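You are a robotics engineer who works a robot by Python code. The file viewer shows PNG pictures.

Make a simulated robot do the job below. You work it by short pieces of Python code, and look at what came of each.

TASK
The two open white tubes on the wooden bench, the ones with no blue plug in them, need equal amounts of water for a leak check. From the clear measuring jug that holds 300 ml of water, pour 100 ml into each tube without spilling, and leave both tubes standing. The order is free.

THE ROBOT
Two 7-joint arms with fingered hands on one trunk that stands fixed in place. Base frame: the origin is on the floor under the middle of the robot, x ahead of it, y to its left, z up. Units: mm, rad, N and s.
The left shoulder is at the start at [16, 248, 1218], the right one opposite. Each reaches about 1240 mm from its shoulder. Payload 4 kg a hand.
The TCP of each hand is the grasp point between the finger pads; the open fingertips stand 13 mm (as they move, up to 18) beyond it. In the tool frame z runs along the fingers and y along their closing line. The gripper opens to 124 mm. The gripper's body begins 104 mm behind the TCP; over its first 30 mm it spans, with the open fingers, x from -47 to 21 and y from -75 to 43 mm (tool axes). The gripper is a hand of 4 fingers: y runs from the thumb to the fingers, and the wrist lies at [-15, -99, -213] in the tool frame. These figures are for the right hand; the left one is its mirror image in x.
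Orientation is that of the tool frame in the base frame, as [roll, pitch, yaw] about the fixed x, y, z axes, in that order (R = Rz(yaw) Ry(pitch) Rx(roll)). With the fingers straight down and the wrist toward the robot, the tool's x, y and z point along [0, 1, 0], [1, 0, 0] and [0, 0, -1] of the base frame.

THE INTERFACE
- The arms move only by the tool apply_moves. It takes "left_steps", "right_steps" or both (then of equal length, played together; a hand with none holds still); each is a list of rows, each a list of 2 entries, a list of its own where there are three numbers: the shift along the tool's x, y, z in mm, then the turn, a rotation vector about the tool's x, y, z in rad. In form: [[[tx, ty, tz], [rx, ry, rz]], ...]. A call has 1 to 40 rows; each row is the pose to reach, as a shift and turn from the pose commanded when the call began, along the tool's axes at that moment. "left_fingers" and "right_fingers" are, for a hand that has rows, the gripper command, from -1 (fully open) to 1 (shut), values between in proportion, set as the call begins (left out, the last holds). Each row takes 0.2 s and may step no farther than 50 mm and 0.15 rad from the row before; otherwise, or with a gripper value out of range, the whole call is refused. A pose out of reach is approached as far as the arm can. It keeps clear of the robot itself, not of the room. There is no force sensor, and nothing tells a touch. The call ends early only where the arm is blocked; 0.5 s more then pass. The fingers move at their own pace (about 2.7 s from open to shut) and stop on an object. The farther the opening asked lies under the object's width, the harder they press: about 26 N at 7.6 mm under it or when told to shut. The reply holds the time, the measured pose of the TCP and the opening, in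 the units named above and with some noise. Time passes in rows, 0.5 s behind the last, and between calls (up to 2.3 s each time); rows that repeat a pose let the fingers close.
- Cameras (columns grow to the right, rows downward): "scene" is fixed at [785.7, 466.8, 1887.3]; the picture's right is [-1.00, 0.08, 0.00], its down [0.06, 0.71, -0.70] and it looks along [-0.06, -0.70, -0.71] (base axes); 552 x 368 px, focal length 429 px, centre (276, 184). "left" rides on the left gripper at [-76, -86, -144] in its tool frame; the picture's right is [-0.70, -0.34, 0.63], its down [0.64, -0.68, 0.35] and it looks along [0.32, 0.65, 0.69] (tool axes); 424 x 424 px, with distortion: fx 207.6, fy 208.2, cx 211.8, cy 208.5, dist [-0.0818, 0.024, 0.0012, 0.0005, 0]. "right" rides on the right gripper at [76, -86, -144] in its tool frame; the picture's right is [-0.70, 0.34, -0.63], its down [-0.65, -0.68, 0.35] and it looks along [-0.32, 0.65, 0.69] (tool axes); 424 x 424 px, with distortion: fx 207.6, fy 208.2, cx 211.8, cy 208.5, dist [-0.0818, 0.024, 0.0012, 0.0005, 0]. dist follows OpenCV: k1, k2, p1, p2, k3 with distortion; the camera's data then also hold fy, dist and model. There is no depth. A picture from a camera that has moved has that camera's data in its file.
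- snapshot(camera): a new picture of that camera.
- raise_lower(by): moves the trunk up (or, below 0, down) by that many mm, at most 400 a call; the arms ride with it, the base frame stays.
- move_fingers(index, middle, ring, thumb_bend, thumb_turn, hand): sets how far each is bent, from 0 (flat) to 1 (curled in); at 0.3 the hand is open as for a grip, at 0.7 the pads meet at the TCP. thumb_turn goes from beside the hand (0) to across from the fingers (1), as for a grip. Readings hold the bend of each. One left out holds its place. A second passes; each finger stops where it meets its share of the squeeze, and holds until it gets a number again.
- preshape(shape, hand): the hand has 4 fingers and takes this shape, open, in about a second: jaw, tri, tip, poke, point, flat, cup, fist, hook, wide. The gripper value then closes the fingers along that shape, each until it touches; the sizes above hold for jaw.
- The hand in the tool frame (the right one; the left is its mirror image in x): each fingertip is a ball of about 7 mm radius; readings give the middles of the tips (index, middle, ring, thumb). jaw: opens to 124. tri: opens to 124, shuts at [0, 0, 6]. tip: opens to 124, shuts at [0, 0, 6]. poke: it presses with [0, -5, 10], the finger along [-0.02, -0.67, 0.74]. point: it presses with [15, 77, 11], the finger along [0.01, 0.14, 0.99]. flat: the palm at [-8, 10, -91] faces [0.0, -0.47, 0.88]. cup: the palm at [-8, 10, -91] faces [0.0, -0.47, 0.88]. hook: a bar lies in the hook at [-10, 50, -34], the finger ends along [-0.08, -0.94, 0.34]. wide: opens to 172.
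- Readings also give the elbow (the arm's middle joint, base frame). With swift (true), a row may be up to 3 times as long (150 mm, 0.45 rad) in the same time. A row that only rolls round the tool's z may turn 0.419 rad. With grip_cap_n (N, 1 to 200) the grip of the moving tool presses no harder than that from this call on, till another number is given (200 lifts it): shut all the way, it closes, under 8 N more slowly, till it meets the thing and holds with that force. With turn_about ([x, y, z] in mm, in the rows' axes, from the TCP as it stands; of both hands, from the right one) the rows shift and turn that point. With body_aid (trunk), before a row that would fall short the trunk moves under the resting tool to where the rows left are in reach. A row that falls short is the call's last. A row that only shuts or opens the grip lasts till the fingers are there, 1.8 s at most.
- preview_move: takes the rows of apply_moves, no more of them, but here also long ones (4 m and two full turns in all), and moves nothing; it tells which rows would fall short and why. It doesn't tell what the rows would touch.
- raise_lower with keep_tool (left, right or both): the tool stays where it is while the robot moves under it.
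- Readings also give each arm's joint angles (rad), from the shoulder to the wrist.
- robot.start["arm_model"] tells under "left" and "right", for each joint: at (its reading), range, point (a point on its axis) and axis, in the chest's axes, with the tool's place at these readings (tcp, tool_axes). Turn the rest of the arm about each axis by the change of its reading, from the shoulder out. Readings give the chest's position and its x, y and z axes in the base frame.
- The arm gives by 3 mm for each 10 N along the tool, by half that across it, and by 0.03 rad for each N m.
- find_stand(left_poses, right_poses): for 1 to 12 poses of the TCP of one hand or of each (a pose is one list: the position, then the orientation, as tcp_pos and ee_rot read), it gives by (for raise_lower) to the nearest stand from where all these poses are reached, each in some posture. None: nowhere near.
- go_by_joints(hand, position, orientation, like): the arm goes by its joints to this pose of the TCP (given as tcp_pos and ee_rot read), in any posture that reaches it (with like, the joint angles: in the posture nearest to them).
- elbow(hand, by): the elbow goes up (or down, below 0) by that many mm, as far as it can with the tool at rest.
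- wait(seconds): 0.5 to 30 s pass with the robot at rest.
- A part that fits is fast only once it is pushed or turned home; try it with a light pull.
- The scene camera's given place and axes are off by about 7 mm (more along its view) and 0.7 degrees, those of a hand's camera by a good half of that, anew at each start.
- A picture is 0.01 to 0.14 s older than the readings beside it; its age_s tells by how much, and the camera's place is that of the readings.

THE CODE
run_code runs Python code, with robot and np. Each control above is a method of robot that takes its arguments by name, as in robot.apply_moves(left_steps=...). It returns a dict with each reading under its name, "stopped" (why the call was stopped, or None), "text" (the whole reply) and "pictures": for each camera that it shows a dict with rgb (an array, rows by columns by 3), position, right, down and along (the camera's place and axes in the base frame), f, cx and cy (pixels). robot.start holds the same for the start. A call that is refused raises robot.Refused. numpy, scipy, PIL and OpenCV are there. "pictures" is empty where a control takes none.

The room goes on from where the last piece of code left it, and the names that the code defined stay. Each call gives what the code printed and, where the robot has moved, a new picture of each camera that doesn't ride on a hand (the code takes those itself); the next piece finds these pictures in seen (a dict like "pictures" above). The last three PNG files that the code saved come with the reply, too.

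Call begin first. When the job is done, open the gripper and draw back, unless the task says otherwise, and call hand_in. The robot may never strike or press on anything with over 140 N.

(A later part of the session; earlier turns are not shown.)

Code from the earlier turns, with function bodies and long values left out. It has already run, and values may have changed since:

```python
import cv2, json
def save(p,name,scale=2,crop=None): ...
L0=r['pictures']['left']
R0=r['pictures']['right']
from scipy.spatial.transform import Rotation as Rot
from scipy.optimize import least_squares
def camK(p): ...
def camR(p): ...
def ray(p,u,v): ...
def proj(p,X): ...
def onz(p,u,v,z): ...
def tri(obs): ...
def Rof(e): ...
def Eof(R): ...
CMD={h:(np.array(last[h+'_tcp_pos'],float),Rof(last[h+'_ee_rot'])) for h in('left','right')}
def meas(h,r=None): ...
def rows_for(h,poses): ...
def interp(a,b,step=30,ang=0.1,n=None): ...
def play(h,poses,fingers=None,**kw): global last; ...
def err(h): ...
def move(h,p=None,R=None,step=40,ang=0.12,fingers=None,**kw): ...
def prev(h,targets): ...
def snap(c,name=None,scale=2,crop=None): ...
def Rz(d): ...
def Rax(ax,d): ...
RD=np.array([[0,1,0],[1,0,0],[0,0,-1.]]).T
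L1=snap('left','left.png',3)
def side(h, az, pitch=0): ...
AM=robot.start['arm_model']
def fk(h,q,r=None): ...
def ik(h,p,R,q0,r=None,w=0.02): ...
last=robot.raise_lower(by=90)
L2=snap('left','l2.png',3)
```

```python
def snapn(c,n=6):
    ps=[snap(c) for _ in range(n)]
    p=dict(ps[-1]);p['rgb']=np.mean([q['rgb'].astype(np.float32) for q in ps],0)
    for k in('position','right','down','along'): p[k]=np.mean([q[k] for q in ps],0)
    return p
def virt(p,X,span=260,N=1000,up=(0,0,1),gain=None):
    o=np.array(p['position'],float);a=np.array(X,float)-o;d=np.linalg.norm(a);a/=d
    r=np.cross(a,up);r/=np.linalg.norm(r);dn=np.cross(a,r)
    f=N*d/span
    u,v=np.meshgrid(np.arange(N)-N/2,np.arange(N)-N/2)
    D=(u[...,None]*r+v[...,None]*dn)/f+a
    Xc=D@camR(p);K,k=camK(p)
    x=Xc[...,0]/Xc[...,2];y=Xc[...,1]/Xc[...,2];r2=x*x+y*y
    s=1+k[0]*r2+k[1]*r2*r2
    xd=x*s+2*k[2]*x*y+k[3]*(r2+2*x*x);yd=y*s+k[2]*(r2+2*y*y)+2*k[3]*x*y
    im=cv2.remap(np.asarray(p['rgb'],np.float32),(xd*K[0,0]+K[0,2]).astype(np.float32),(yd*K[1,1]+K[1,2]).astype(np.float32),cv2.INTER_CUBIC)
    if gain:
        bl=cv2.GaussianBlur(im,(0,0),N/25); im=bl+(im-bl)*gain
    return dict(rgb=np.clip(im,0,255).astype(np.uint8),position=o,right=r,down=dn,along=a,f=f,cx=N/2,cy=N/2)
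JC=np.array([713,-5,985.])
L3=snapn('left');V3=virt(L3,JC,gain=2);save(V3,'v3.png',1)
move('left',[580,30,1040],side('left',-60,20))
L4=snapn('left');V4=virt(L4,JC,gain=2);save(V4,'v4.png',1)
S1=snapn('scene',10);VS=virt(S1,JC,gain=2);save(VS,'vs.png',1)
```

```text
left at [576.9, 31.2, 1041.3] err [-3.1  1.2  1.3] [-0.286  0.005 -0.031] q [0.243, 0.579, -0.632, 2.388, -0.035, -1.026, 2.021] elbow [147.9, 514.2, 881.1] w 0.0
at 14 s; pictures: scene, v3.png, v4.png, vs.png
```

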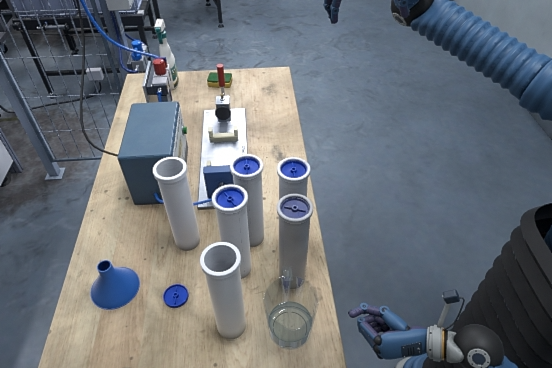

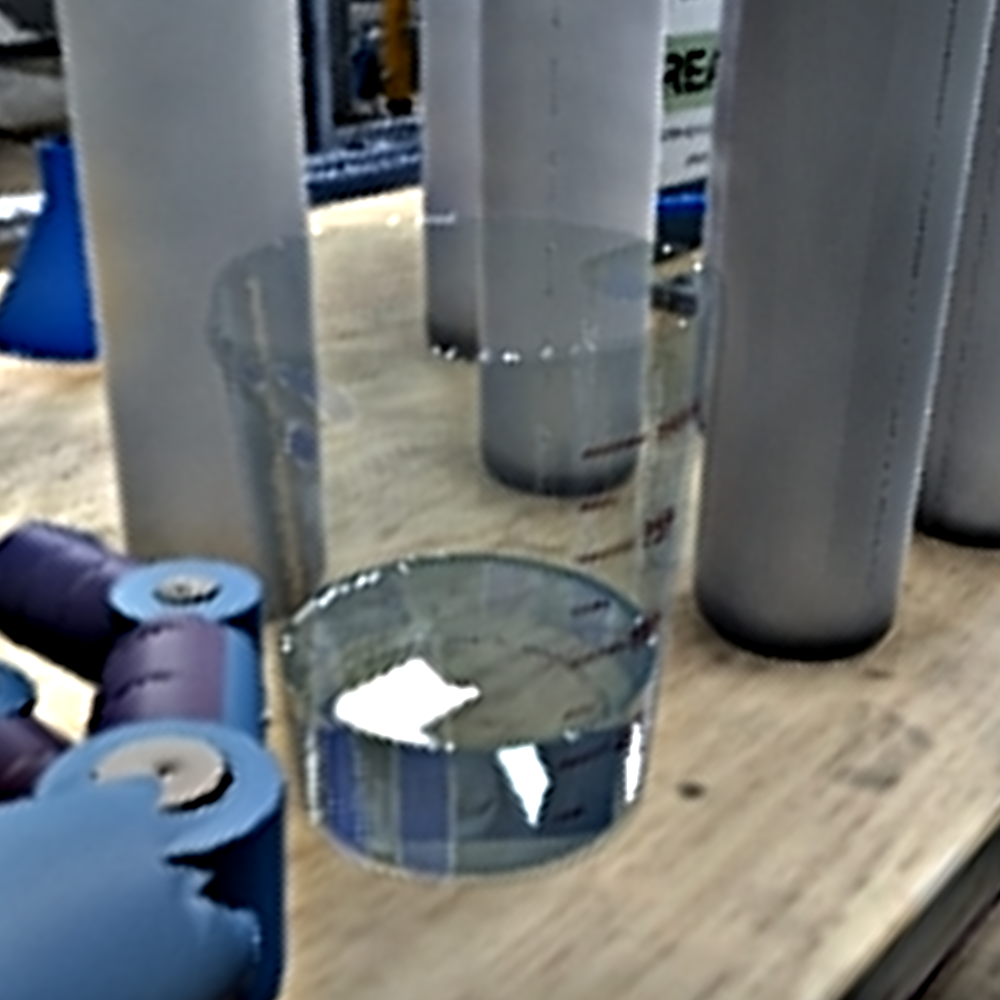

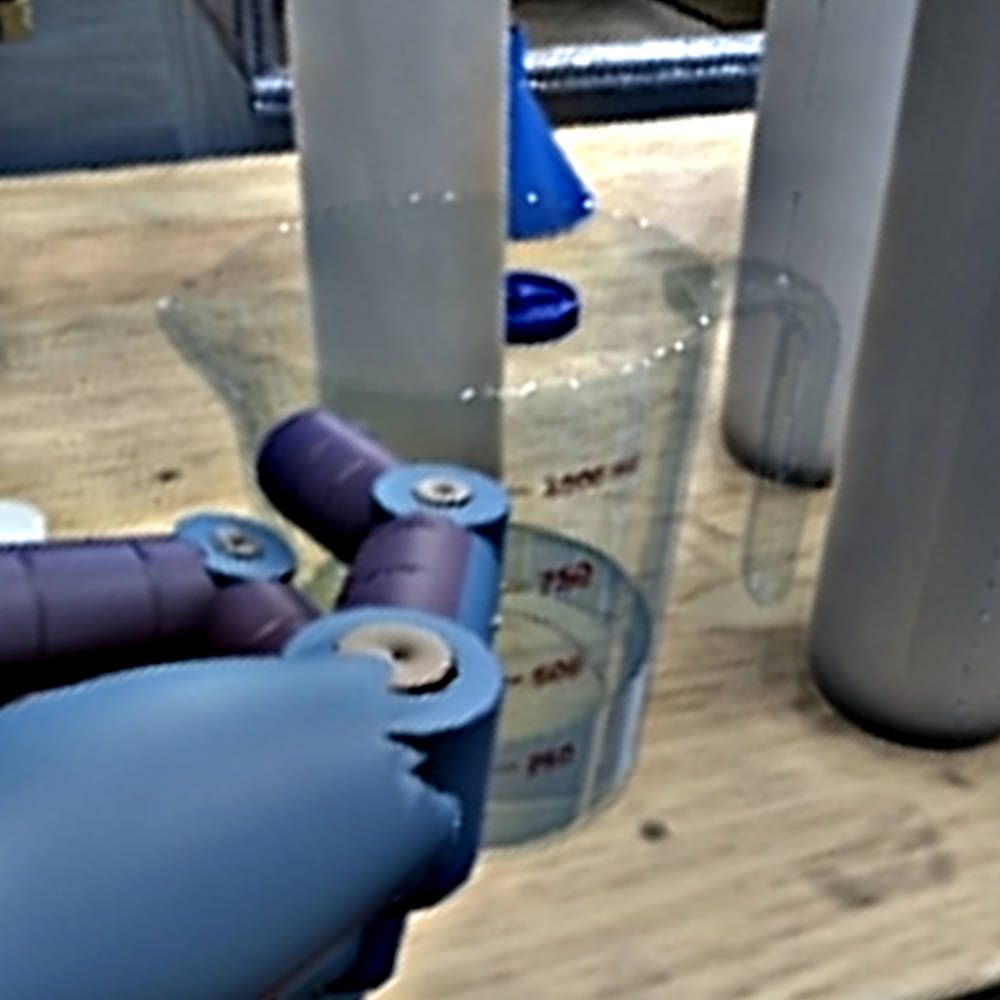

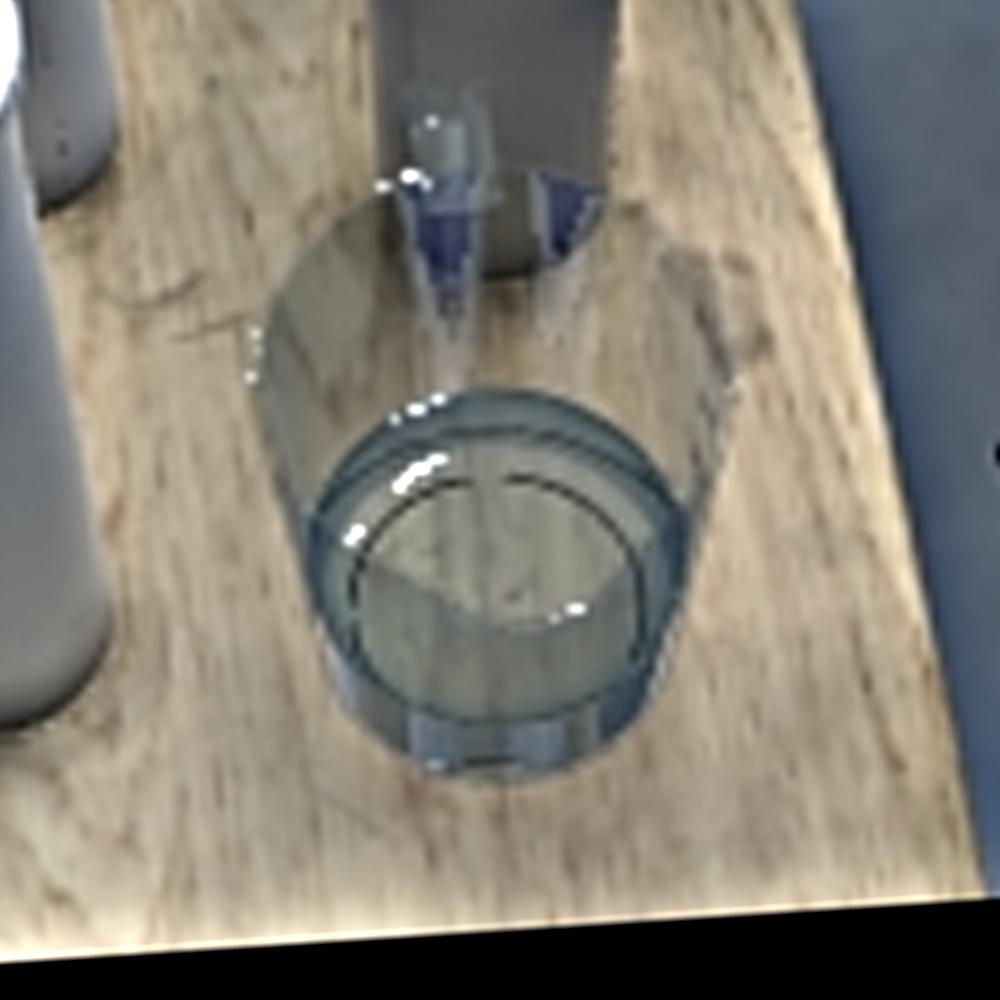

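```python
move('left',[600,90,1130],side('left',-75,45))
L5=snapn('left');V5=virt(L5,JC,gain=2);save(V5,'v5.png',1);print(L5['position'],L5['along'])
move('left',[680,110,1170],side('left',-110,60))
L6=snapn('left');V6=virt(L6,JC,gain=2);save(V6,'v6.png',1);print(L6['position'],L6['along']);save(L6,'l6.png',2)
```

```text
left at [599.1, 90.5, 1131.0] err [-0.9  0.5  1. ] [0.016 0.029 0.171] q [0.707, 0.789, -0.656, 2.363, 0.675, -1.326, 1.662] elbow [278.8, 602.6, 1039.3] w 0.0
[ 502.3  113.2 1287.1] [ 0.696 -0.088 -0.713]
left at [679.7, 110.7, 1171.0] err [-0.3  0.7  1. ] [ 0.181  0.23  -0.145] q [1.005, 0.756, -0.738, 1.974, 1.288, -1.288, 0.801] elbow [358.7, 588.9, 1121.5] w 0.0
[ 601.9  145.5 1334. ] [ 0.584 -0.287 -0.759]
at 18 s; pictures: scene, v5.png, v6.png, l6.png
```

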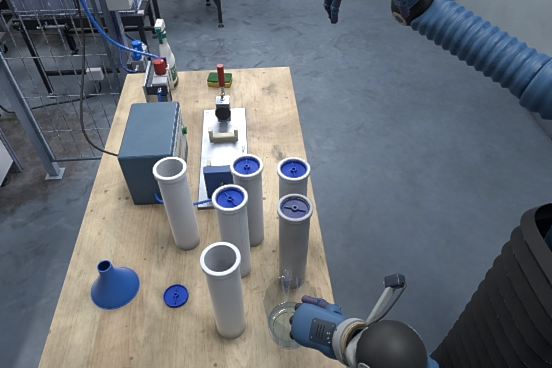

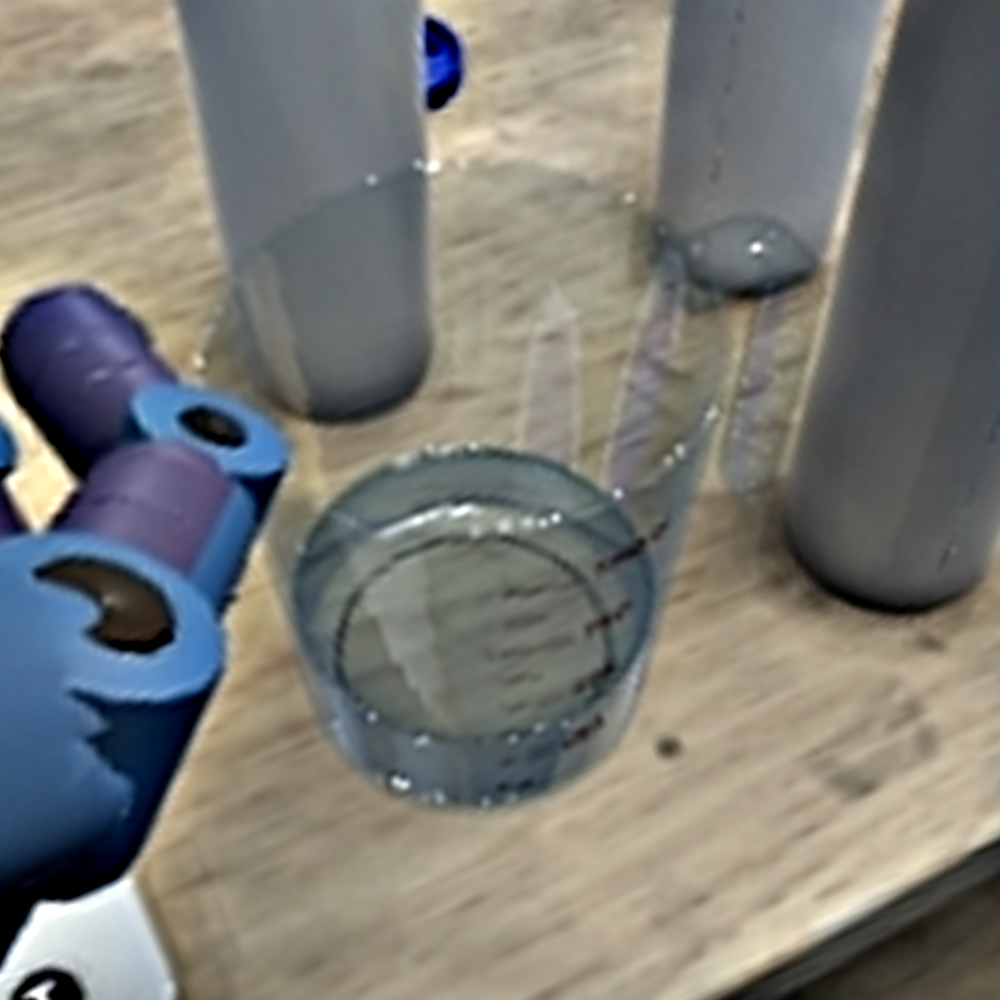

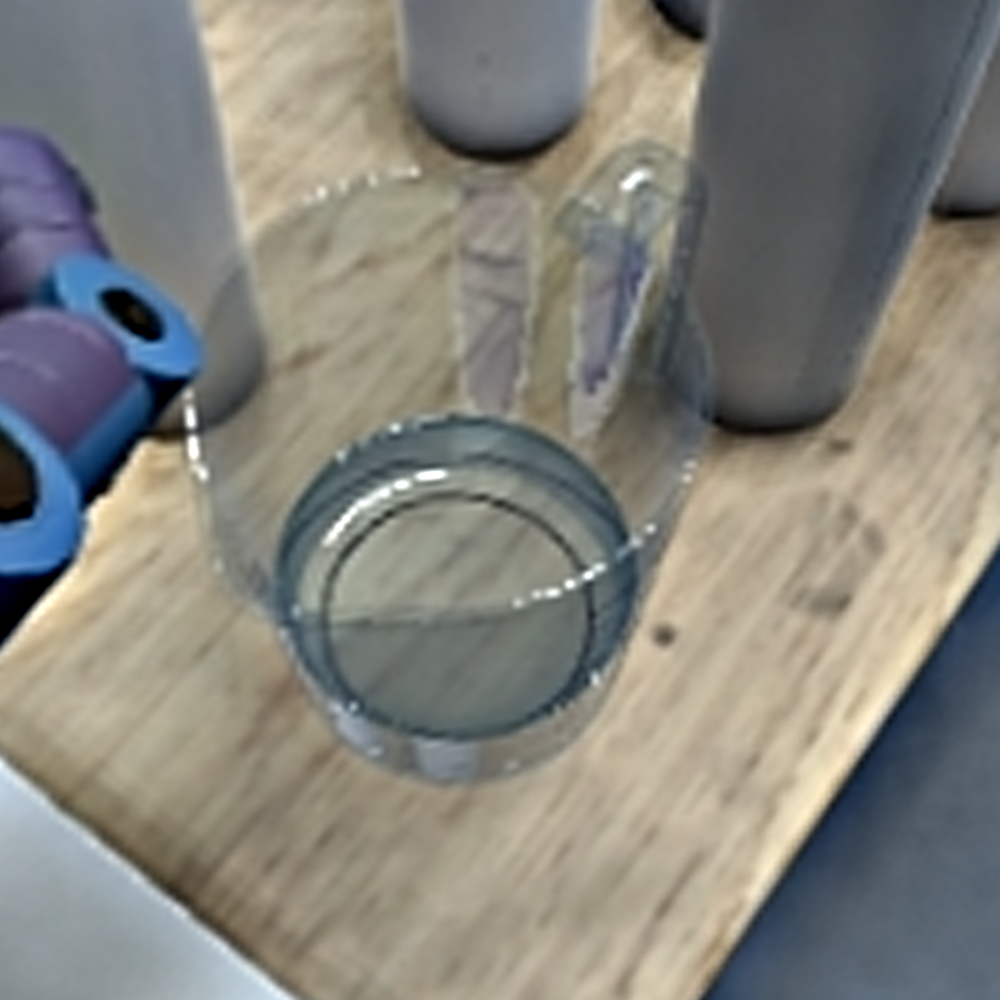

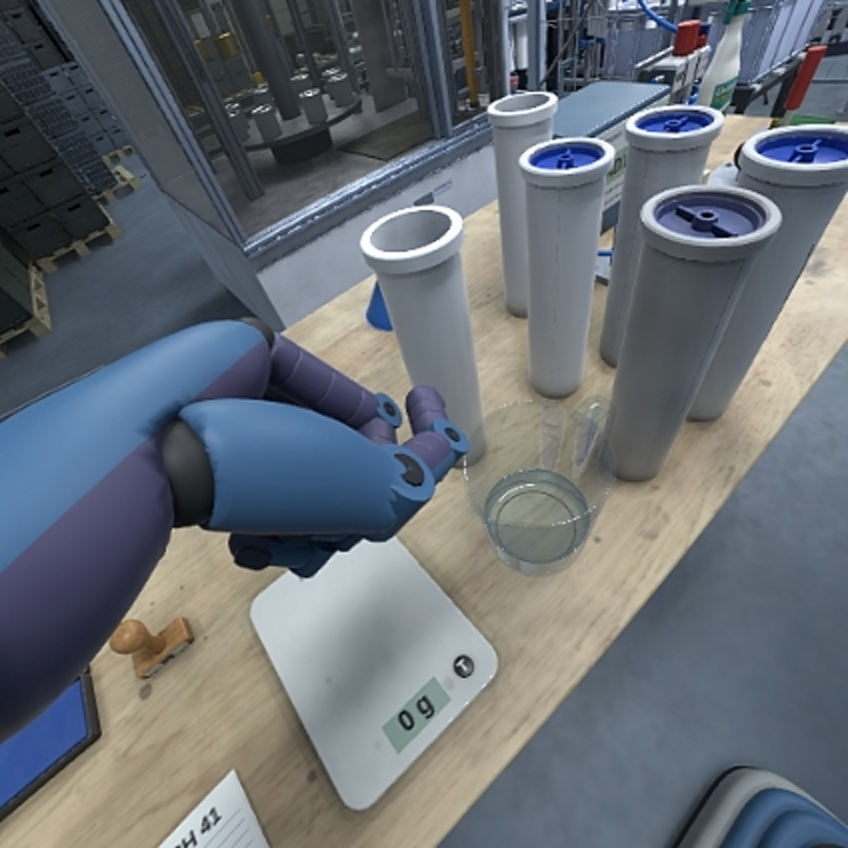

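```python
def fitcircle(obs,x0,fixz=None):
    rays=[ray(p,u,v) for p,pts in obs for u,v in pts]
    def f(x):
        z=x[2] if fixz is None else fixz
        out=[]
        for o,d in rays:
            P=o+d*(z-o[2])/d[2]; e=P[:2]-x[:2];n=e/np.linalg.norm(e)
            # scale to distance across the ray
            k=abs(d[2])/np.sqrt(d[2]**2+(n@d[:2])**2)
            out.append((np.linalg.norm(e)-x[3])*k)
        return np.array(out)
    s=least_squares(f,x0);return s.x,np.round(s.fun,1)
print('knot',tri([(V3,690,790),(V4,654,830),(V5,668,746),(V6,664,634)]))
print('rim',fitcircle([(V3,[(440,217),(560,222),(620,236),(480,356),(510,356),(548,351),(572,349)]),
 (V4,[(415,197),(450,196),(532,198),(590,207),(640,222),(467,394),(530,390),(575,383),(635,369),(680,347),(706,320)]),
 (V5,[(372,180),(425,165),(500,163),(628,198),(712,412),(675,455)]),
 (V6,[(322,192),(375,178),(410,172),(190,410),(197,460),(520,603),(570,585),(600,567),(648,530),(690,468),(712,390)])],[713,-5,1050,60]))
print('water',fitcircle([(V3,[(287,640),(325,594),(362,577),(405,565),(480,553),(570,738),(450,747),(380,735)]),(V5,[(297,580),(385,463),(470,447),(560,462),(655,580),(520,736),(420,738)]),(V6,[(277,580),(340,457),(400,428),(470,415),(560,450),(637,560),(598,680),(460,738),(350,708)])],[713,-5,950,50]))
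print('base',fitcircle([(V3,[(320,828),(400,868),(460,877),(540,868),(620,822)]),(V5,[(400,795),(480,810),(560,790)]),(V6,[(370,758),(450,782),(520,770)]),(V4,[(520,845),(600,818)])],[713,-5,908,50]))
print('spout',tri([(V4,160,308),(V5,192,365),(V6,222,575),(V3,215,335)]))
print('handle end',tri([(V4,766,603),(V5,745,497)]))
print('handle top',tri([(V4,783,276),(V5,757,247),(V6,634,180)]))
print('scale corners',[tri(o) for o in ([(L2,725/3,735/3),(L1,892/3,552/3),(L6,252/2,612/2)],[(L2,686/3,1030/3),(L1,1078/3,744/3),(L6,357/2,806/2)],[(L2,961/3,1085/3),(L6,496/2,665/2)],[(L2,915/3,772/3),(L1,1052/3,418/3)])])
print('T',tri([(L2,917/3,1041/3),(L1,1244/3,592/3),(L6,463/2,666/2)]))
VA=virt(L6,[852,-23,1189],span=140);save(VA,'va.png',1)
VA5=virt(L5,[852,-23,1189],span=140);save(VA5,'va5.png',1)
```

```text
knot (array([670.383, -36.817, 895.754]), [1.3, 0.9, 1.5, 2.0])
rim (array([ 722.739,   -0.565, 1043.248,   59.476]), array([ 0.8,  0.8, -0.1, -0.6, -0.3, -0.6, -0.4,  0.4,  0.1,  0.1,  0. , -0.3,  0.2,  0.1,  0. ,  0.4,  0.2, -0.6, -2.1, -1. , -0.7,  0.3,  2.5,  1.8,  1.2,
       -0.1, -0.5,  0.3,  1.3,  0.2, -0.1, -0.7, -0.8, -1.5, -1. ]))
water (array([722.707,  -0.703, 939.486,  51.078]), array([-1.7, -0.7, -0.9, -0.9,  1.1,  0.7, -1.7, -2.3, -1.3,  0.6, -0.1,  1. ,  1.9,  0.9,  1.1,  2.4,  1.1, -0.3,  0.2, -2.5, -1.2, -0.2,  0.1,  1.4]))
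base (array([722.187,  -1.274, 902.711,  52.191]), array([-0.7, -0.1,  0.4,  0.6, -0.2,  0.3,  0.7,  0.6,  0.8, -0.1, -1.5, -0.9,  0.1]))
spout (array([ 732.194,   66.81 , 1044.099]), [5.5, 8.3, 3.0, 2.2])
handle end (array([716.179, -92.307, 928.961]), [1.1, 1.1])
handle top (array([ 724.93 ,  -85.5  , 1029.335]), [3.4, 2.3, 4.3])
scale corners [(array([849.527, 276.817, 934.37 ]), [1.1, 2.1, 2.8]), (array([656.057, 278.446, 918.758]), [3.1, 3.0, 5.1]), (array([655.799, 126.248, 922.606]), [2.2, 2.2]), (array([849.287, 127.424, 933.955]), [3.6, 3.6])]
T (array([673.213, 147.408, 922.05 ]), [1.8, 2.5, 3.8])
at 18 s; pictures: va.png, va5.png
```

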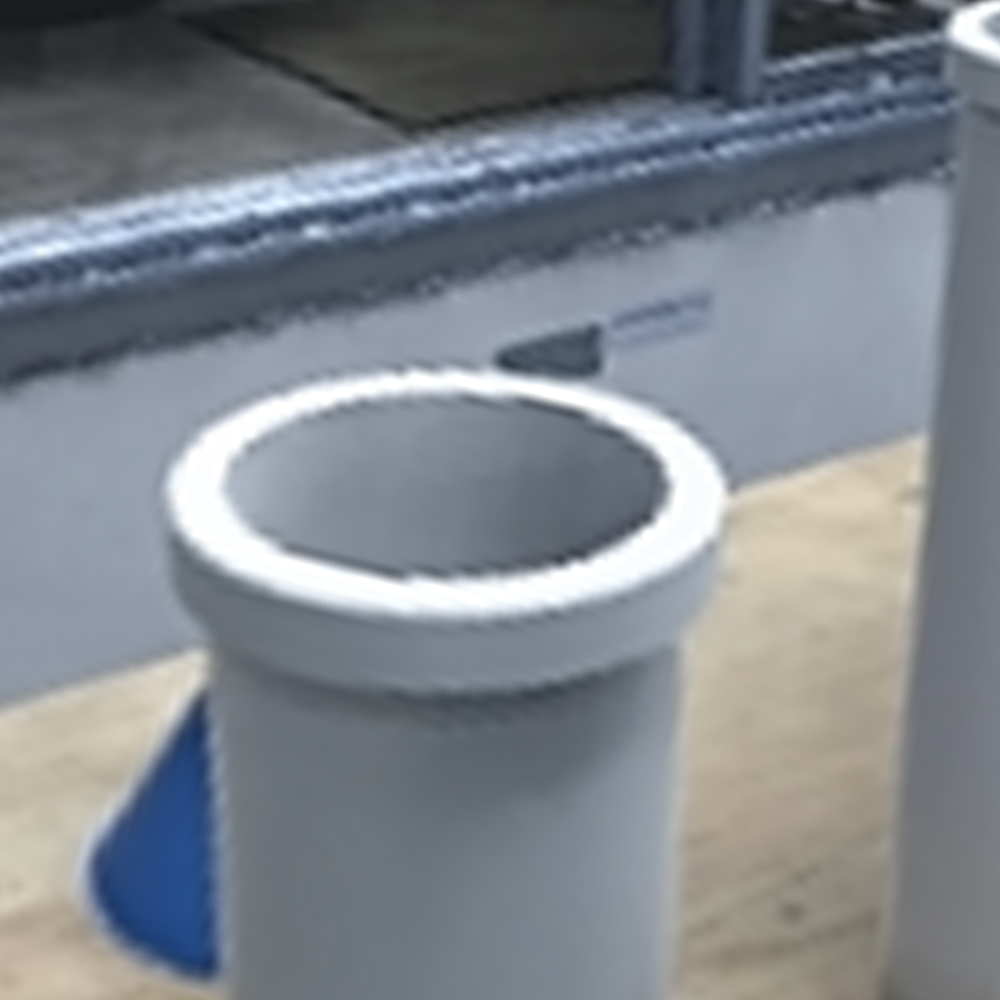

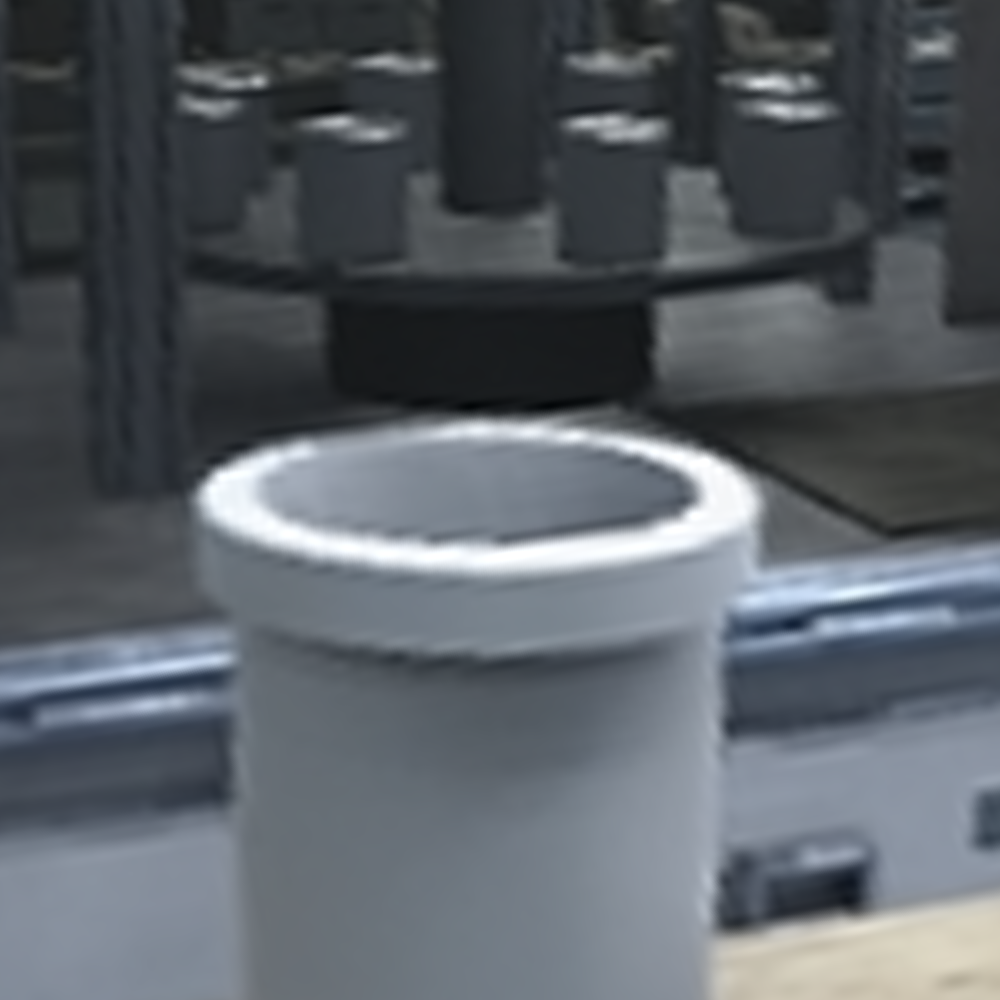

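```python
def ortho(p,z=900,x0=560,x1=1300,y0=-700,y1=820,res=1.0):
    xs=np.arange(x1,x0,-res);ys=np.arange(y1,y0,-res)
    Y,X=np.meshgrid(ys,xs)
    P=np.stack([X,Y,np.full_like(X,z)],-1)-p['position']
    Xc=P@camR(p);K,k=camK(p)
    zc=np.maximum(Xc[...,2],1e-3)
    x=Xc[...,0]/zc;y=Xc[...,1]/zc;r2=x*x+y*y
    s=1+k[0]*r2+k[1]*r2*r2
    xd=x*s+2*k[2]*x*y+k[3]*(r2+2*x*x);yd=y*s+k[2]*(r2+2*y*y)+2*k[3]*x*y
    u=(xd*K[0,0]+K[0,2]);v=(yd*K[1,1]+K[1,2]);bad=(Xc[...,2]<1)|(r2>4)
    u[bad]=-10;v[bad]=-10
    im=cv2.remap(np.asarray(p['rgb'],np.float32),u.astype(np.float32),v.astype(np.float32),cv2.INTER_CUBIC)
    return np.clip(im,0,255).astype(np.uint8),u,v
views=dict(L0=L0,L1=L1,L2=L2,L3=L3,L4=L4,L5=L5,L6=L6,R0=R0,S1=S1)
O={k:ortho(p) for k,p in views.items()}
def woodmask(im):
    f=im.astype(float);m=((f[...,0]>f[...,2]+12)&(f[...,0]>90)).astype(np.uint8)
    m=cv2.morphologyEx(m,cv2.MORPH_CLOSE,np.ones((13,13),np.uint8))
    return m
def hp(im):
    g=cv2.cvtColor(im,cv2.COLOR_RGB2GRAY).astype(np.float32)
    return cv2.GaussianBlur(g,(0,0),1.5)-cv2.GaussianBlur(g,(0,0),7)
def matches(O,pairs=None,w=22,s=16):
    H={k:hp(o[0]) for k,o in O.items()};M={k:cv2.erode(woodmask(o[0]),np.ones((2*w+9,2*w+9),np.uint8)) for k,o in O.items()}
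    out=[];ks=list(O)
    for i,a in enumerate(ks):
        for b in ks[i+1:]:
            m=M[a]&M[b];m[:w+s+1]=0;m[-w-s-1:]=0;m[:,:w+s+1]=0;m[:,-w-s-1:]=0
            pts=cv2.goodFeaturesToTrack(H[a],60,0.03,22,mask=m,blockSize=9)
            if pts is None: continue
            for x,y in pts[:,0].astype(int):
                t=H[a][y-w:y+w+1,x-w:x+w+1];im=H[b][y-w-s:y+w+s+1,x-w-s:x+w+s+1]
                c=cv2.matchTemplate(im,t,cv2.TM_CCOEFF_NORMED);_,mx,_,(j,k)=cv2.minMaxLoc(c)
                if mx<0.72 or min(j,k)==0 or max(j,k)==2*s: continue
                dx=0.5*(c[k,j-1]-c[k,j+1])/(c[k,j-1]-2*mx+c[k,j+1]);dy=0.5*(c[k-1,j]-c[k+1,j])/(c[k-1,j]-2*mx+c[k+1,j])
                xb=x+j-s+dx;yb=y+k-s+dy
                ub=[cv2.getRectSubPix(O[b][q].astype(np.float32),(1,1),(float(xb),float(yb)))[0,0] for q in(1,2)]
                out.append((a,(O[a][1][y,x],O[a][2][y,x]),b,ub))
    return out
MT=matches(O)
from collections import Counter
print(len(MT),Counter((m[0],m[2]) for m in MT))
def corr(p,c):
    q=dict(p);R=camR(p);q['position']=p['position']+R@c[:3];R2=R@Rot.from_rotvec(c[3:6]).as_matrix()
    q['right'],q['down'],q['along']=R2.T;return q
def nrm(p,uv):
    K,D=camK(p);n=cv2.undistortPointsIter(np.array([[uv]],float),K,D,None,None,(3,50,1e-9))[0,0];return np.r_[n,1]
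def bundle(views,MT):
    ks=list(views);ia=np.array([ks.index(m[0]) for m in MT]);ib=np.array([ks.index(m[2]) for m in MT])
    na=np.array([nrm(views[m[0]],m[1]) for m in MT]);nb=np.array([nrm(views[m[2]],m[3]) for m in MT])
    def f(x):
        z=x[18];cs={'L':x[0:6],'R':x[6:12],'S':x[12:18]};pv=x[19:].reshape(-1,6)
        P=[corr(views[k],cs[k[0]]+pv[i]) for i,k in enumerate(ks)]
        Rs=np.array([camR(p) for p in P]);os_=np.array([p['position'] for p in P])
        def hit(i,n):
            d=np.einsum('nij,nj->ni',Rs[i],n);t=(z-os_[i,2])/d[:,2];return os_[i]+d*t[:,None],t
        A,ta=hit(ia,na);B,tb=hit(ib,nb)
        e=(A-B)[:,:2]/(np.hypot(ta,tb)/500)[:,None]/1.5
        e=e/(1+(e**2).sum(1,keepdims=True))**0.25
        sg=np.r_[[2.5]*3,[0.005]*3,[2.5]*3,[0.005]*3,[6]*3,[0.01]*3]
        return np.r_[e.ravel(),x[:18]/sg,(pv/np.r_[[0.7]*3,[0.0015]*3]).ravel()]
    x0=np.zeros(19+6*len(ks));x0[18]=900
    s=least_squares(f,x0,x_scale=np.r_[np.tile([1,1,1,.002,.002,.002],3),1,np.tile([1,1,1,.002,.002,.002],len(ks))])
    print('rms',np.sqrt(np.mean(s.fun[:2*len(MT)]**2)),'z',s.x[18]);print(s.x[:18].reshape(3,6)*[1,1,1,57.3,57.3,57.3]);print(s.x[19:].reshape(-1,6)*[1,1,1,57.3,57.3,57.3])
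    return s.x
xb=bundle(views,MT)
```

```text
859 Counter({('L1', 'L2'): 46, ('L3', 'L5'): 45, ('L1', 'S1'): 39, ('L2', 'L5'): 38, ('L2', 'L3'): 37, ('L0', 'R0'): 36, ('L0', 'L3'): 35, ('L0', 'S1'): 34, ('L1', 'R0'): 34, ('L2', 'R0'): 34, ('L0', 'L5'): 32, ('L1', 'L3'): 32, ('L5', 'R0'): 32, ('L2', 'S1'): 31, ('L3', 'R0'): 29, ('L5', 'S1'): 26, ('L2', 'L6'): 24, ('L0', 'L1'): 23, ('L1', 'L5'): 23, ('L1', 'L4'): 20, ('L2', 'L4'): 20, ('L5', 'L6'): 20, ('L4', 'R0'): 19, ('L4', 'L6'): 18, ('L6', 'R0'): 17, ('R0', 'S1'): 16, ('L6', 'S1'): 15, ('L0', 'L2'): 14, ('L0', 'L4'): 14, ('L0', 'L6'): 12, ('L4', 'L5'): 12, ('L1', 'L6'): 9, ('L3', 'S1'): 8, ('L3', 'L4'): 6, ('L3', 'L6'): 5, ('L4', 'S1'): 4})
rms 0.2287299043065893 z 900.719511980883
[[ 1.802  0.448  1.786 -0.083  0.16  -0.375]
 [ 1.816 -2.102  4.34   0.214 -0.186  0.007]
 [-1.128 -0.615  0.882 -0.499 -0.237 -0.015]]
[[ 0.174  0.223 -0.011  0.009  0.042  0.021]
 [-0.622 -0.012 -0.054  0.027 -0.087 -0.058]
 [-0.323  0.358  0.076 -0.042 -0.027  0.022]
 [-0.145 -0.085  0.343  0.007  0.056 -0.02 ]
 [ 0.467 -0.018 -0.369 -0.059  0.011 -0.003]
 [-0.583 -0.414  0.717  0.024 -0.084  0.056]
 [ 1.172 -0.017 -0.563  0.027  0.102 -0.052]
 [ 0.142 -0.165  0.34   0.019 -0.017  0.001]
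 [-0.015 -0.008  0.012 -0.011 -0.005 -0.   ]]
at 18 s; pictures: none, as the robot has not moved
```

```python
CC={'left':xb[0:6],'right':xb[6:12],'scene':xb[12:18]}
nm={'L':'left','R':'right','S':'scene'}
C={k:corr(p,CC[nm[k[0]]]+xb[19:].reshape(-1,6)[i]) for i,(k,p) in enumerate(views.items())}
def vfix(V,k):
    # same virtual picture with the corrected camera
    D=camR(C[k])@camR(views[k]).T;q=dict(V);q['position']=C[k]['position']
    for a in('right','down','along'): q[a]=D@V[a]
    return q
W3,W4,W5,W6,WS=vfix(V3,'L3'),vfix(V4,'L4'),vfix(V5,'L5'),vfix(V6,'L6'),vfix(VS,'S1')
def shot(c,n=1,name=None,scale=2):
    p=corr(snapn(c,n),CC[c])
    if name: save(p,name,scale)
    return p
rim=fitcircle([(W3,[(440,217),(560,222),(620,236),(480,356),(510,356),(548,351),(572,349)]),
 (W4,[(415,197),(450,196),(532,198),(590,207),(640,222),(467,394),(530,390),(575,383),(635,369),(680,347),(706,320)]),
 (W5,[(372,180),(425,165),(500,163),(628,198),(712,412),(675,455)]),
 (W6,[(322,192),(375,178),(410,172),(190,410),(197,460),(520,603),(570,585),(600,567),(648,530),(690,468),(712,390)])],[713,-5,1050,60]);print(rim)
print('water',fitcircle([(W3,[(287,640),(325,594),(362,577),(405,565),(480,553),(570,738),(450,747),(380,735)]),(W5,[(297,580),(385,463),(470,447),(560,462),(655,580),(520,736),(420,738)]),(W6,[(277,580),(340,457),(400,428),(470,415),(560,450),(637,560),(598,680),(460,738),(350,708)])],[713,-5,950,50]))
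print('base',fitcircle([(W3,[(320,828),(400,868),(460,877),(540,868),(620,822)]),(W5,[(400,795),(480,810),(560,790)]),(W6,[(370,758),(450,782),(520,770)]),(W4,[(520,845),(600,818)])],[713,-5,908,50],fixz=902))
print('spout',tri([(W4,160,308),(W6,222,575),(W3,215,335)]),[onz(w,u,v,rim[0][2]) for w,u,v in[(W4,160,308),(W6,222,575)]])
print('handle end',tri([(W4,766,603),(W5,745,497)]))
print('handle top',tri([(W4,783,276),(W5,757,247),(W6,634,180),(WS,445,120)]))
print('scale corners',[tri(o) for o in ([(C['L2'],725/3,735/3),(C['L1'],892/3,552/3),(C['L6'],252/2,612/2)],[(C['L2'],686/3,1030/3),(C['L1'],1078/3,744/3),(C['L6'],357/2,806/2)])])
print('T',tri([(C['L2'],917/3,1041/3),(C['L1'],1244/3,592/3),(C['L6'],463/2,666/2),(C['L0'],642/2,535/2)]))
print('logo',tri([(C['L2'],816/3,767/3),(C['L1'],975/3,496/3),(C['L0'],543/2,461/2)]))
cS,cL,cR=C['S1'],C['L0'],C['R0']
TA=tri([(cS,661/3,776/3),(cL,597/2,255/2),(cR,187/2,175/2),(vfix(VA,'L6'),447,490),(vfix(VA5,'L5'),479,494)]);print('A',TA)
TB=tri([(cS,509/3,507/3),(cL,726/2,27/2),(cR,394/2,291/2),(C['L6'],523/2,102/2)]);print('B',TB)
PT=[tri([(cS,689/3,593/3),(cL,748/2,138/2),(cR,285/2,284/2)]),tri([(cS,884/3,621/3),(cR,172/2,322/2)]),tri([(cS,740/3,499/3),(cR,332/2,359/2)]),tri([(cS,881/3,507/3),(cR,265/2,409/2)])];print(PT)
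TA=TA[0];TB=TB[0];PT=[p[0] for p in PT]
im=ortho(C['L6'],z=rim[0][2],x0=620,x1=820,y0=-120,y1=110,res=0.25)[0].astype(np.float32)
im2=ortho(C['S1'],z=rim[0][2],x0=620,x1=820,y0=-120,y1=110,res=0.25)[0].astype(np.float32)
def enh(im,g=3):
    bl=cv2.GaussianBlur(im,(0,0),30);return np.clip(bl+(im-bl)*g,0,255)
save(np.hstack([enh(im),enh(im2)]),'o.png',1)
save(ortho(C['L2'],z=923,x0=620,x1=900,y0=80,y1=320,res=0.25)[0],'sc.png',1)
```

```text
(array([ 719.12 ,   -1.694, 1045.552,   58.542]), array([ 0.7,  0.7, -0.4, -0.2,  0. , -0.4, -0.3,  0.1, -0.2,  0.1,  0.2,  0.1,  0.3,  0.2,  0.1,  0.5,  0.3, -0.3, -1.1, -0.2, -0.2,  0.2,  0.5, -0. ,  1. ,
       -0.2, -0.4, -0.4,  0.7,  0.4,  0.1, -0.3, -0.3, -0.7, -0. ]))
water (array([718.734,  -1.846, 944.022,  50.363]), array([-0.8, -0.7, -1.1, -1.2,  0.6,  0.6, -1. , -1.2, -0.1,  1.6,  0.6,  1. ,  0.3, -0.5,  0.5,  0.9,  0.2, -0.8,  0.3, -1.6,  0.1,  0.5, -0.1,  0.5]))
base (array([ 719.959,   -2.555, -246.428,   49.177]), array([-0.7, -1.4, -1.2, -0.9, -0.5,  0.6,  0.4,  0.4,  0.9,  1. ,  0.8, -1.6,  0.9]))
spout (array([ 725.62 ,   67.57 , 1045.256]), [1.6, 1.0, 0.8]) [array([ 722.601,   69.   , 1045.552]), array([ 726.294,   66.883, 1045.552])]
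handle end (array([716.495, -94.794, 930.018]), [0.1, 0.1])
handle top (array([ 720.51 ,  -84.019, 1033.387]), [3.9, 0.6, 3.2, 1.1])
scale corners [(array([849.424, 274.24 , 930.902]), [1.8, 2.3, 1.1]), (array([655.442, 274.979, 915.747]), [1.4, 0.9, 1.5])]
T (array([672.418, 144.095, 920.916]), [0.1, 0.6, 0.6, 1.2])
logo (array([847.305, 199.338, 919.942]), [0.8, 0.8, 0.5])
A (array([ 856.785,  -21.67 , 1186.177]), [1.6, 2.8, 0.5, 0.9, 1.5])
B (array([ 978.938, -288.704, 1184.565]), [2.5, 2.3, 0.2, 2.8])
[(array([ 838.07 , -183.105, 1183.131]), [1.3, 1.5, 1.1]), (array([ 697.96 , -141.49 , 1185.086]), [1.2, 1.2]), (array([ 798.678, -281.787, 1183.365]), [0.5, 0.5]), (array([ 687.959, -261.202, 1184.791]), [0.0, 0.0])]
at 18 s; pictures: o.png, sc.png
```

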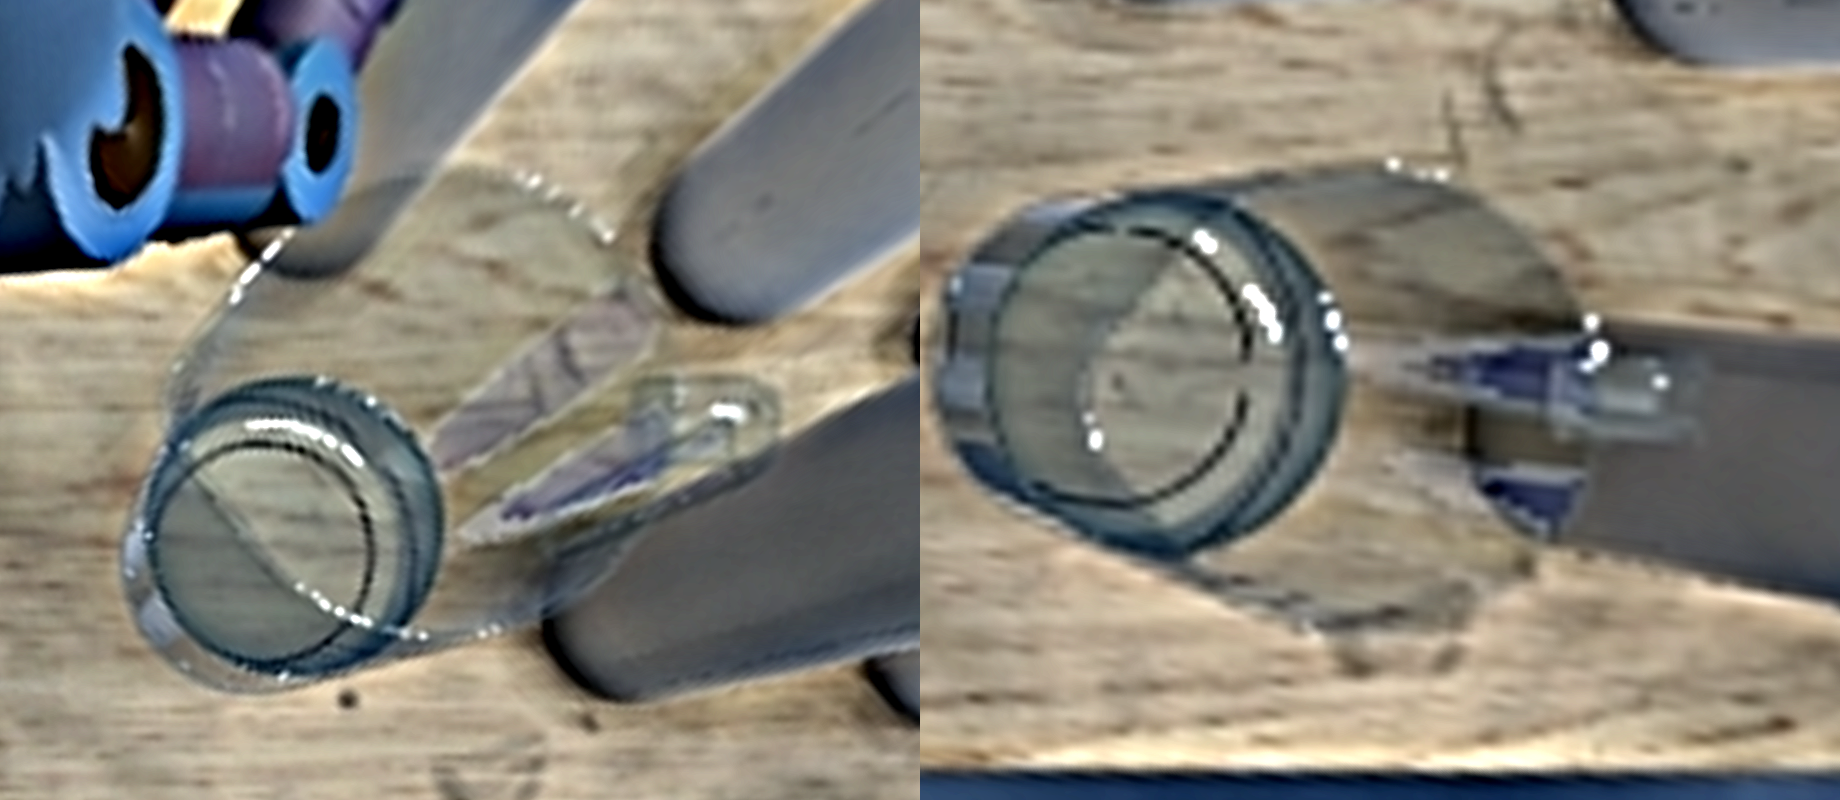

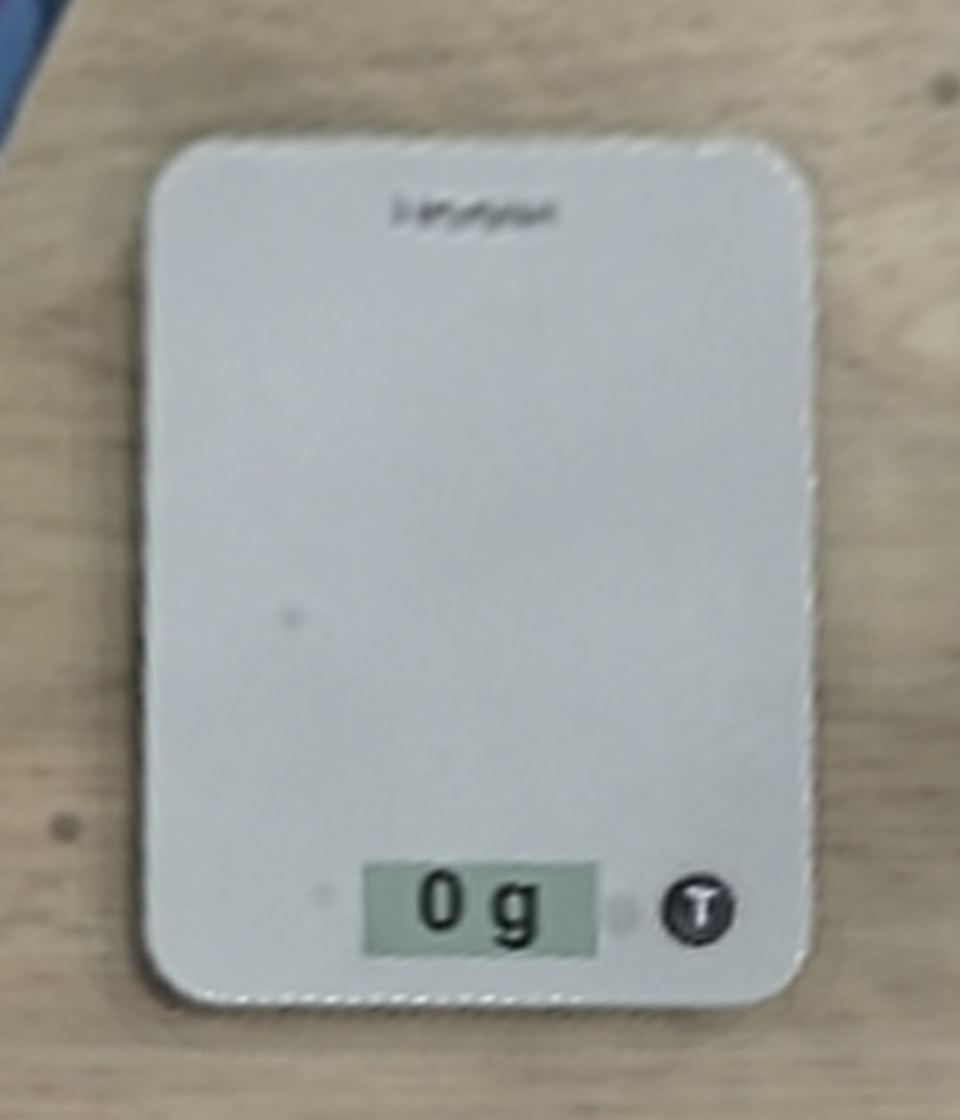

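```python
ZB=900.7; JX=np.array([719,-2,ZB]); JH=145; SAZ=88; LIPR=70
def vol(th,r0=47.5,r1=57.5,H=143,lip=69):
    t=np.radians(th);z=np.linspace(0,H,600);r=r0+(r1-r0)*z/H
    # water where z cos - x sin < H cos - lip sin
    xm=lip-(H-z)/np.tan(t);c=np.clip(xm/r,-1,1)
    return np.trapezoid(r*r*(np.arccos(c)-c*np.sqrt(1-c*c)),z)/1000
print([(t,round(vol(t))) for t in range(50,82,2)])
GAZ=-25; GH=68
Rg=side('left',GAZ,0); pg=JX+[0,0,GH]
sd=np.array([np.cos(np.radians(SAZ)),np.sin(np.radians(SAZ)),0])
lip_t=Rg.T@(JX+sd*LIPR+[0,0,JH]-pg); print(lip_t)
def pourpose(lip,az,th):
    R=Rz(az-SAZ)@Rax(np.cross([0,0,1],sd),th)@Rg
    return np.array(lip)-R@lip_t,R
q=np.array([0.243, 0.579, -0.632, 2.388, -0.035, -1.026, 2.021])
q,e1,e2,pts=ik('left',pg,Rg,q);print('grasp',q,e1,e2,pts[3])
qg=q
for az in(60,88,110):
    q=qg
    for th in(0,20,40,60,70,80):
        p,R=pourpose([790,165,1225],az,th)
        q,e1,e2,pts=ik('left',p,R,q);print(az,th,p,q,round(e1,1),round(e2,1),pts[3],pts[5])
r=prev('right',[([857,-22,1350],Rz(20)@RD),([857,-22,1150],Rz(20)@RD),([857,-22,1320],Rz(20)@RD),([790,175,1320],Rz(20)@RD),([790,175,1170],Rz(20)@RD)])
r=prev('right',[([979,-289,1350],Rz(20)@RD),([979,-289,1150],Rz(20)@RD),([979,-289,1320],Rz(20)@RD),([975,100,1320],Rz(20)@RD),([790,175,1320],Rz(20)@RD)])
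```

```text
[(50, 492), (52, 445), (54, 396), (56, 349), (58, 304), (60, 261), (62, 221), (64, 183), (66, 148), (68, 116), (70, 87), (72, 61), (74, 39), (76, 21), (78, 9), (80, 1)]
[-77.     64.435 -27.351]
grasp [ 0.262  0.222 -0.759  1.896 -1.021 -1.092  2.749] 0.01651045824857089 0.006636541298011775 [168.453 337.66  822.876]
60 0 [ 755.     104.378 1148.   ] [ 0.608  0.735 -0.768  2.088 -0.202 -0.754  2.646] 0.0 0.0 [262.029 577.43  995.658] [ 547.622  215.099 1133.006]
60 20 [ 743.943   85.227 1176.585] [ 0.597  0.662 -0.705  2.137 -0.034 -0.871  2.789] 0.0 0.0 [272.156 548.374 975.515] [ 534.249  191.941 1165.183]
60 40 [ 738.441   75.697 1211.01 ] [ 0.597  0.582 -0.624  2.172  0.133 -0.983  2.945] 0.0 0.0 [285.465 515.801 958.965] [ 527.174  179.686 1204.554]
60 60 [ 739.158   76.939 1247.122] [ 0.547  0.398 -0.432  2.188  0.304 -1.12   2.982] 0.0 0.0 [290.756 435.293 913.943] [ 527.259  179.832 1246.384]
60 70 [ 741.851   81.604 1264.443] [ 0.528  0.272 -0.32   2.188  0.369 -1.208  2.982] 0.0 0.0 [294.138 376.386 893.421] [ 530.016  184.608 1266.642]
60 80 [ 746.007   88.802 1280.566] [ 0.524  0.132 -0.206  2.182  0.415 -1.305  2.982] 0.0 0.0 [299.536 308.492 881.874] [ 534.49   192.358 1285.633]
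88 0 [ 787.557   95.043 1148.   ] [ 0.492  0.336 -0.618  2.031 -0.619 -1.177  2.486] 0.0 0.0 [271.772 399.027 886.493] [ 552.471   95.461 1133.008]
88 20 [ 786.785   72.942 1176.585] [ 0.479  0.194 -0.542  2.036 -0.567 -1.216  2.646] 0.0 0.0 [275.007 329.387 869.716] [ 551.536   68.72  1165.18 ]
88 40 [ 786.401   61.945 1211.01 ] [ 0.479  0.056 -0.457  2.047 -0.503 -1.251  2.797] 0.0 0.0 [279.176 260.551 864.877] [ 551.042   54.577 1204.55 ]
88 60 [ 786.451   63.378 1247.122] [ 0.491 -0.076 -0.361  2.062 -0.426 -1.281  2.942] 0.0 0.0 [284.393 195.058 870.99 ] [ 551.049   54.745 1246.385]
88 70 [ 786.639   68.761 1264.443] [ 0.492 -0.169 -0.288  2.071 -0.392 -1.283  2.982] 0.0 0.0 [282.39  149.799 877.523] [ 551.241   60.258 1266.645]
88 80 [ 786.929   77.068 1280.566] [ 0.492 -0.297 -0.19   2.08  -0.364 -1.272  2.982] 0.0 0.0 [275.747  88.974 891.614] [ 551.554   69.202 1285.637]
110 0 [ 813.941   99.222 1148.   ] [ 0.509  0.095 -0.578  1.864 -1.004 -1.391  2.488] 0.0 0.0 [290.166 276.899 872.46 ] [ 595.812   11.555 1133.013]
110 20 [ 821.505   78.441 1176.585] [ 0.521 -0.024 -0.516  1.838 -0.989 -1.387  2.726] 0.0 0.0 [296.417 217.105 876.587] [ 604.966  -13.596 1165.186]
110 40 [ 825.268   68.101 1211.01 ] [ 0.538 -0.133 -0.445  1.832 -0.955 -1.371  2.948] 0.0 0.0 [301.59  163.023 887.306] [ 609.806  -26.893 1204.56 ]
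110 60 [ 824.778   69.448 1247.122] [ 0.505 -0.381 -0.236  1.87  -0.951 -1.208  2.982] 5.4 2.3 [273.192  46.141 908.725] [ 605.371  -16.051 1251.516]
110 70 [ 822.936   74.51  1264.443] [ 0.526 -0.381 -0.2    1.924 -0.82  -1.234  2.982] 15.7 6.6 [282.191  47.339 914.133] [ 596.33    11.029 1277.056]
110 80 [ 820.093   82.321 1280.566] [ 0.542 -0.381 -0.151  1.975 -0.686 -1.246  2.982] 25.9 10.9 [289.252  48.963 918.229] [ 587.94    42.873 1295.672]
right hand would fall short: row 38, 39, 40 (row 38: the arm would meet the other arm; short by 13.0 mm and 0.0 rad; the last pose is in reach with the trunk moved by -50.0 mm; with body_aid the robot looks for a place from which the rows are in reach)
right fingertips at the last pose, as now bent (base frame): [[849.0, 205.0, 1167.0], [855.0, 189.0, 1167.0], [862.0, 174.0, 1173.0], [723.0, 150.0, 1171.0]]
right hand would fall short: row 8, 9, 10, 11, 12, 21, 22, 23, 24, 25 (row 8: joint 7 at its end (1 is at the shoulder); short by 17.0 mm and 0.017 rad; another posture of the arm reaches the last pose; with body_aid the robot looks for a place from which the rows are in reach)
right fingertips at the last pose, as now bent (base frame): [[849.0, 206.0, 1317.0], [855.0, 190.0, 1317.0], [862.0, 174.0, 1323.0], [722.0, 151.0, 1321.0]]
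at 18 s; pictures: scene
```

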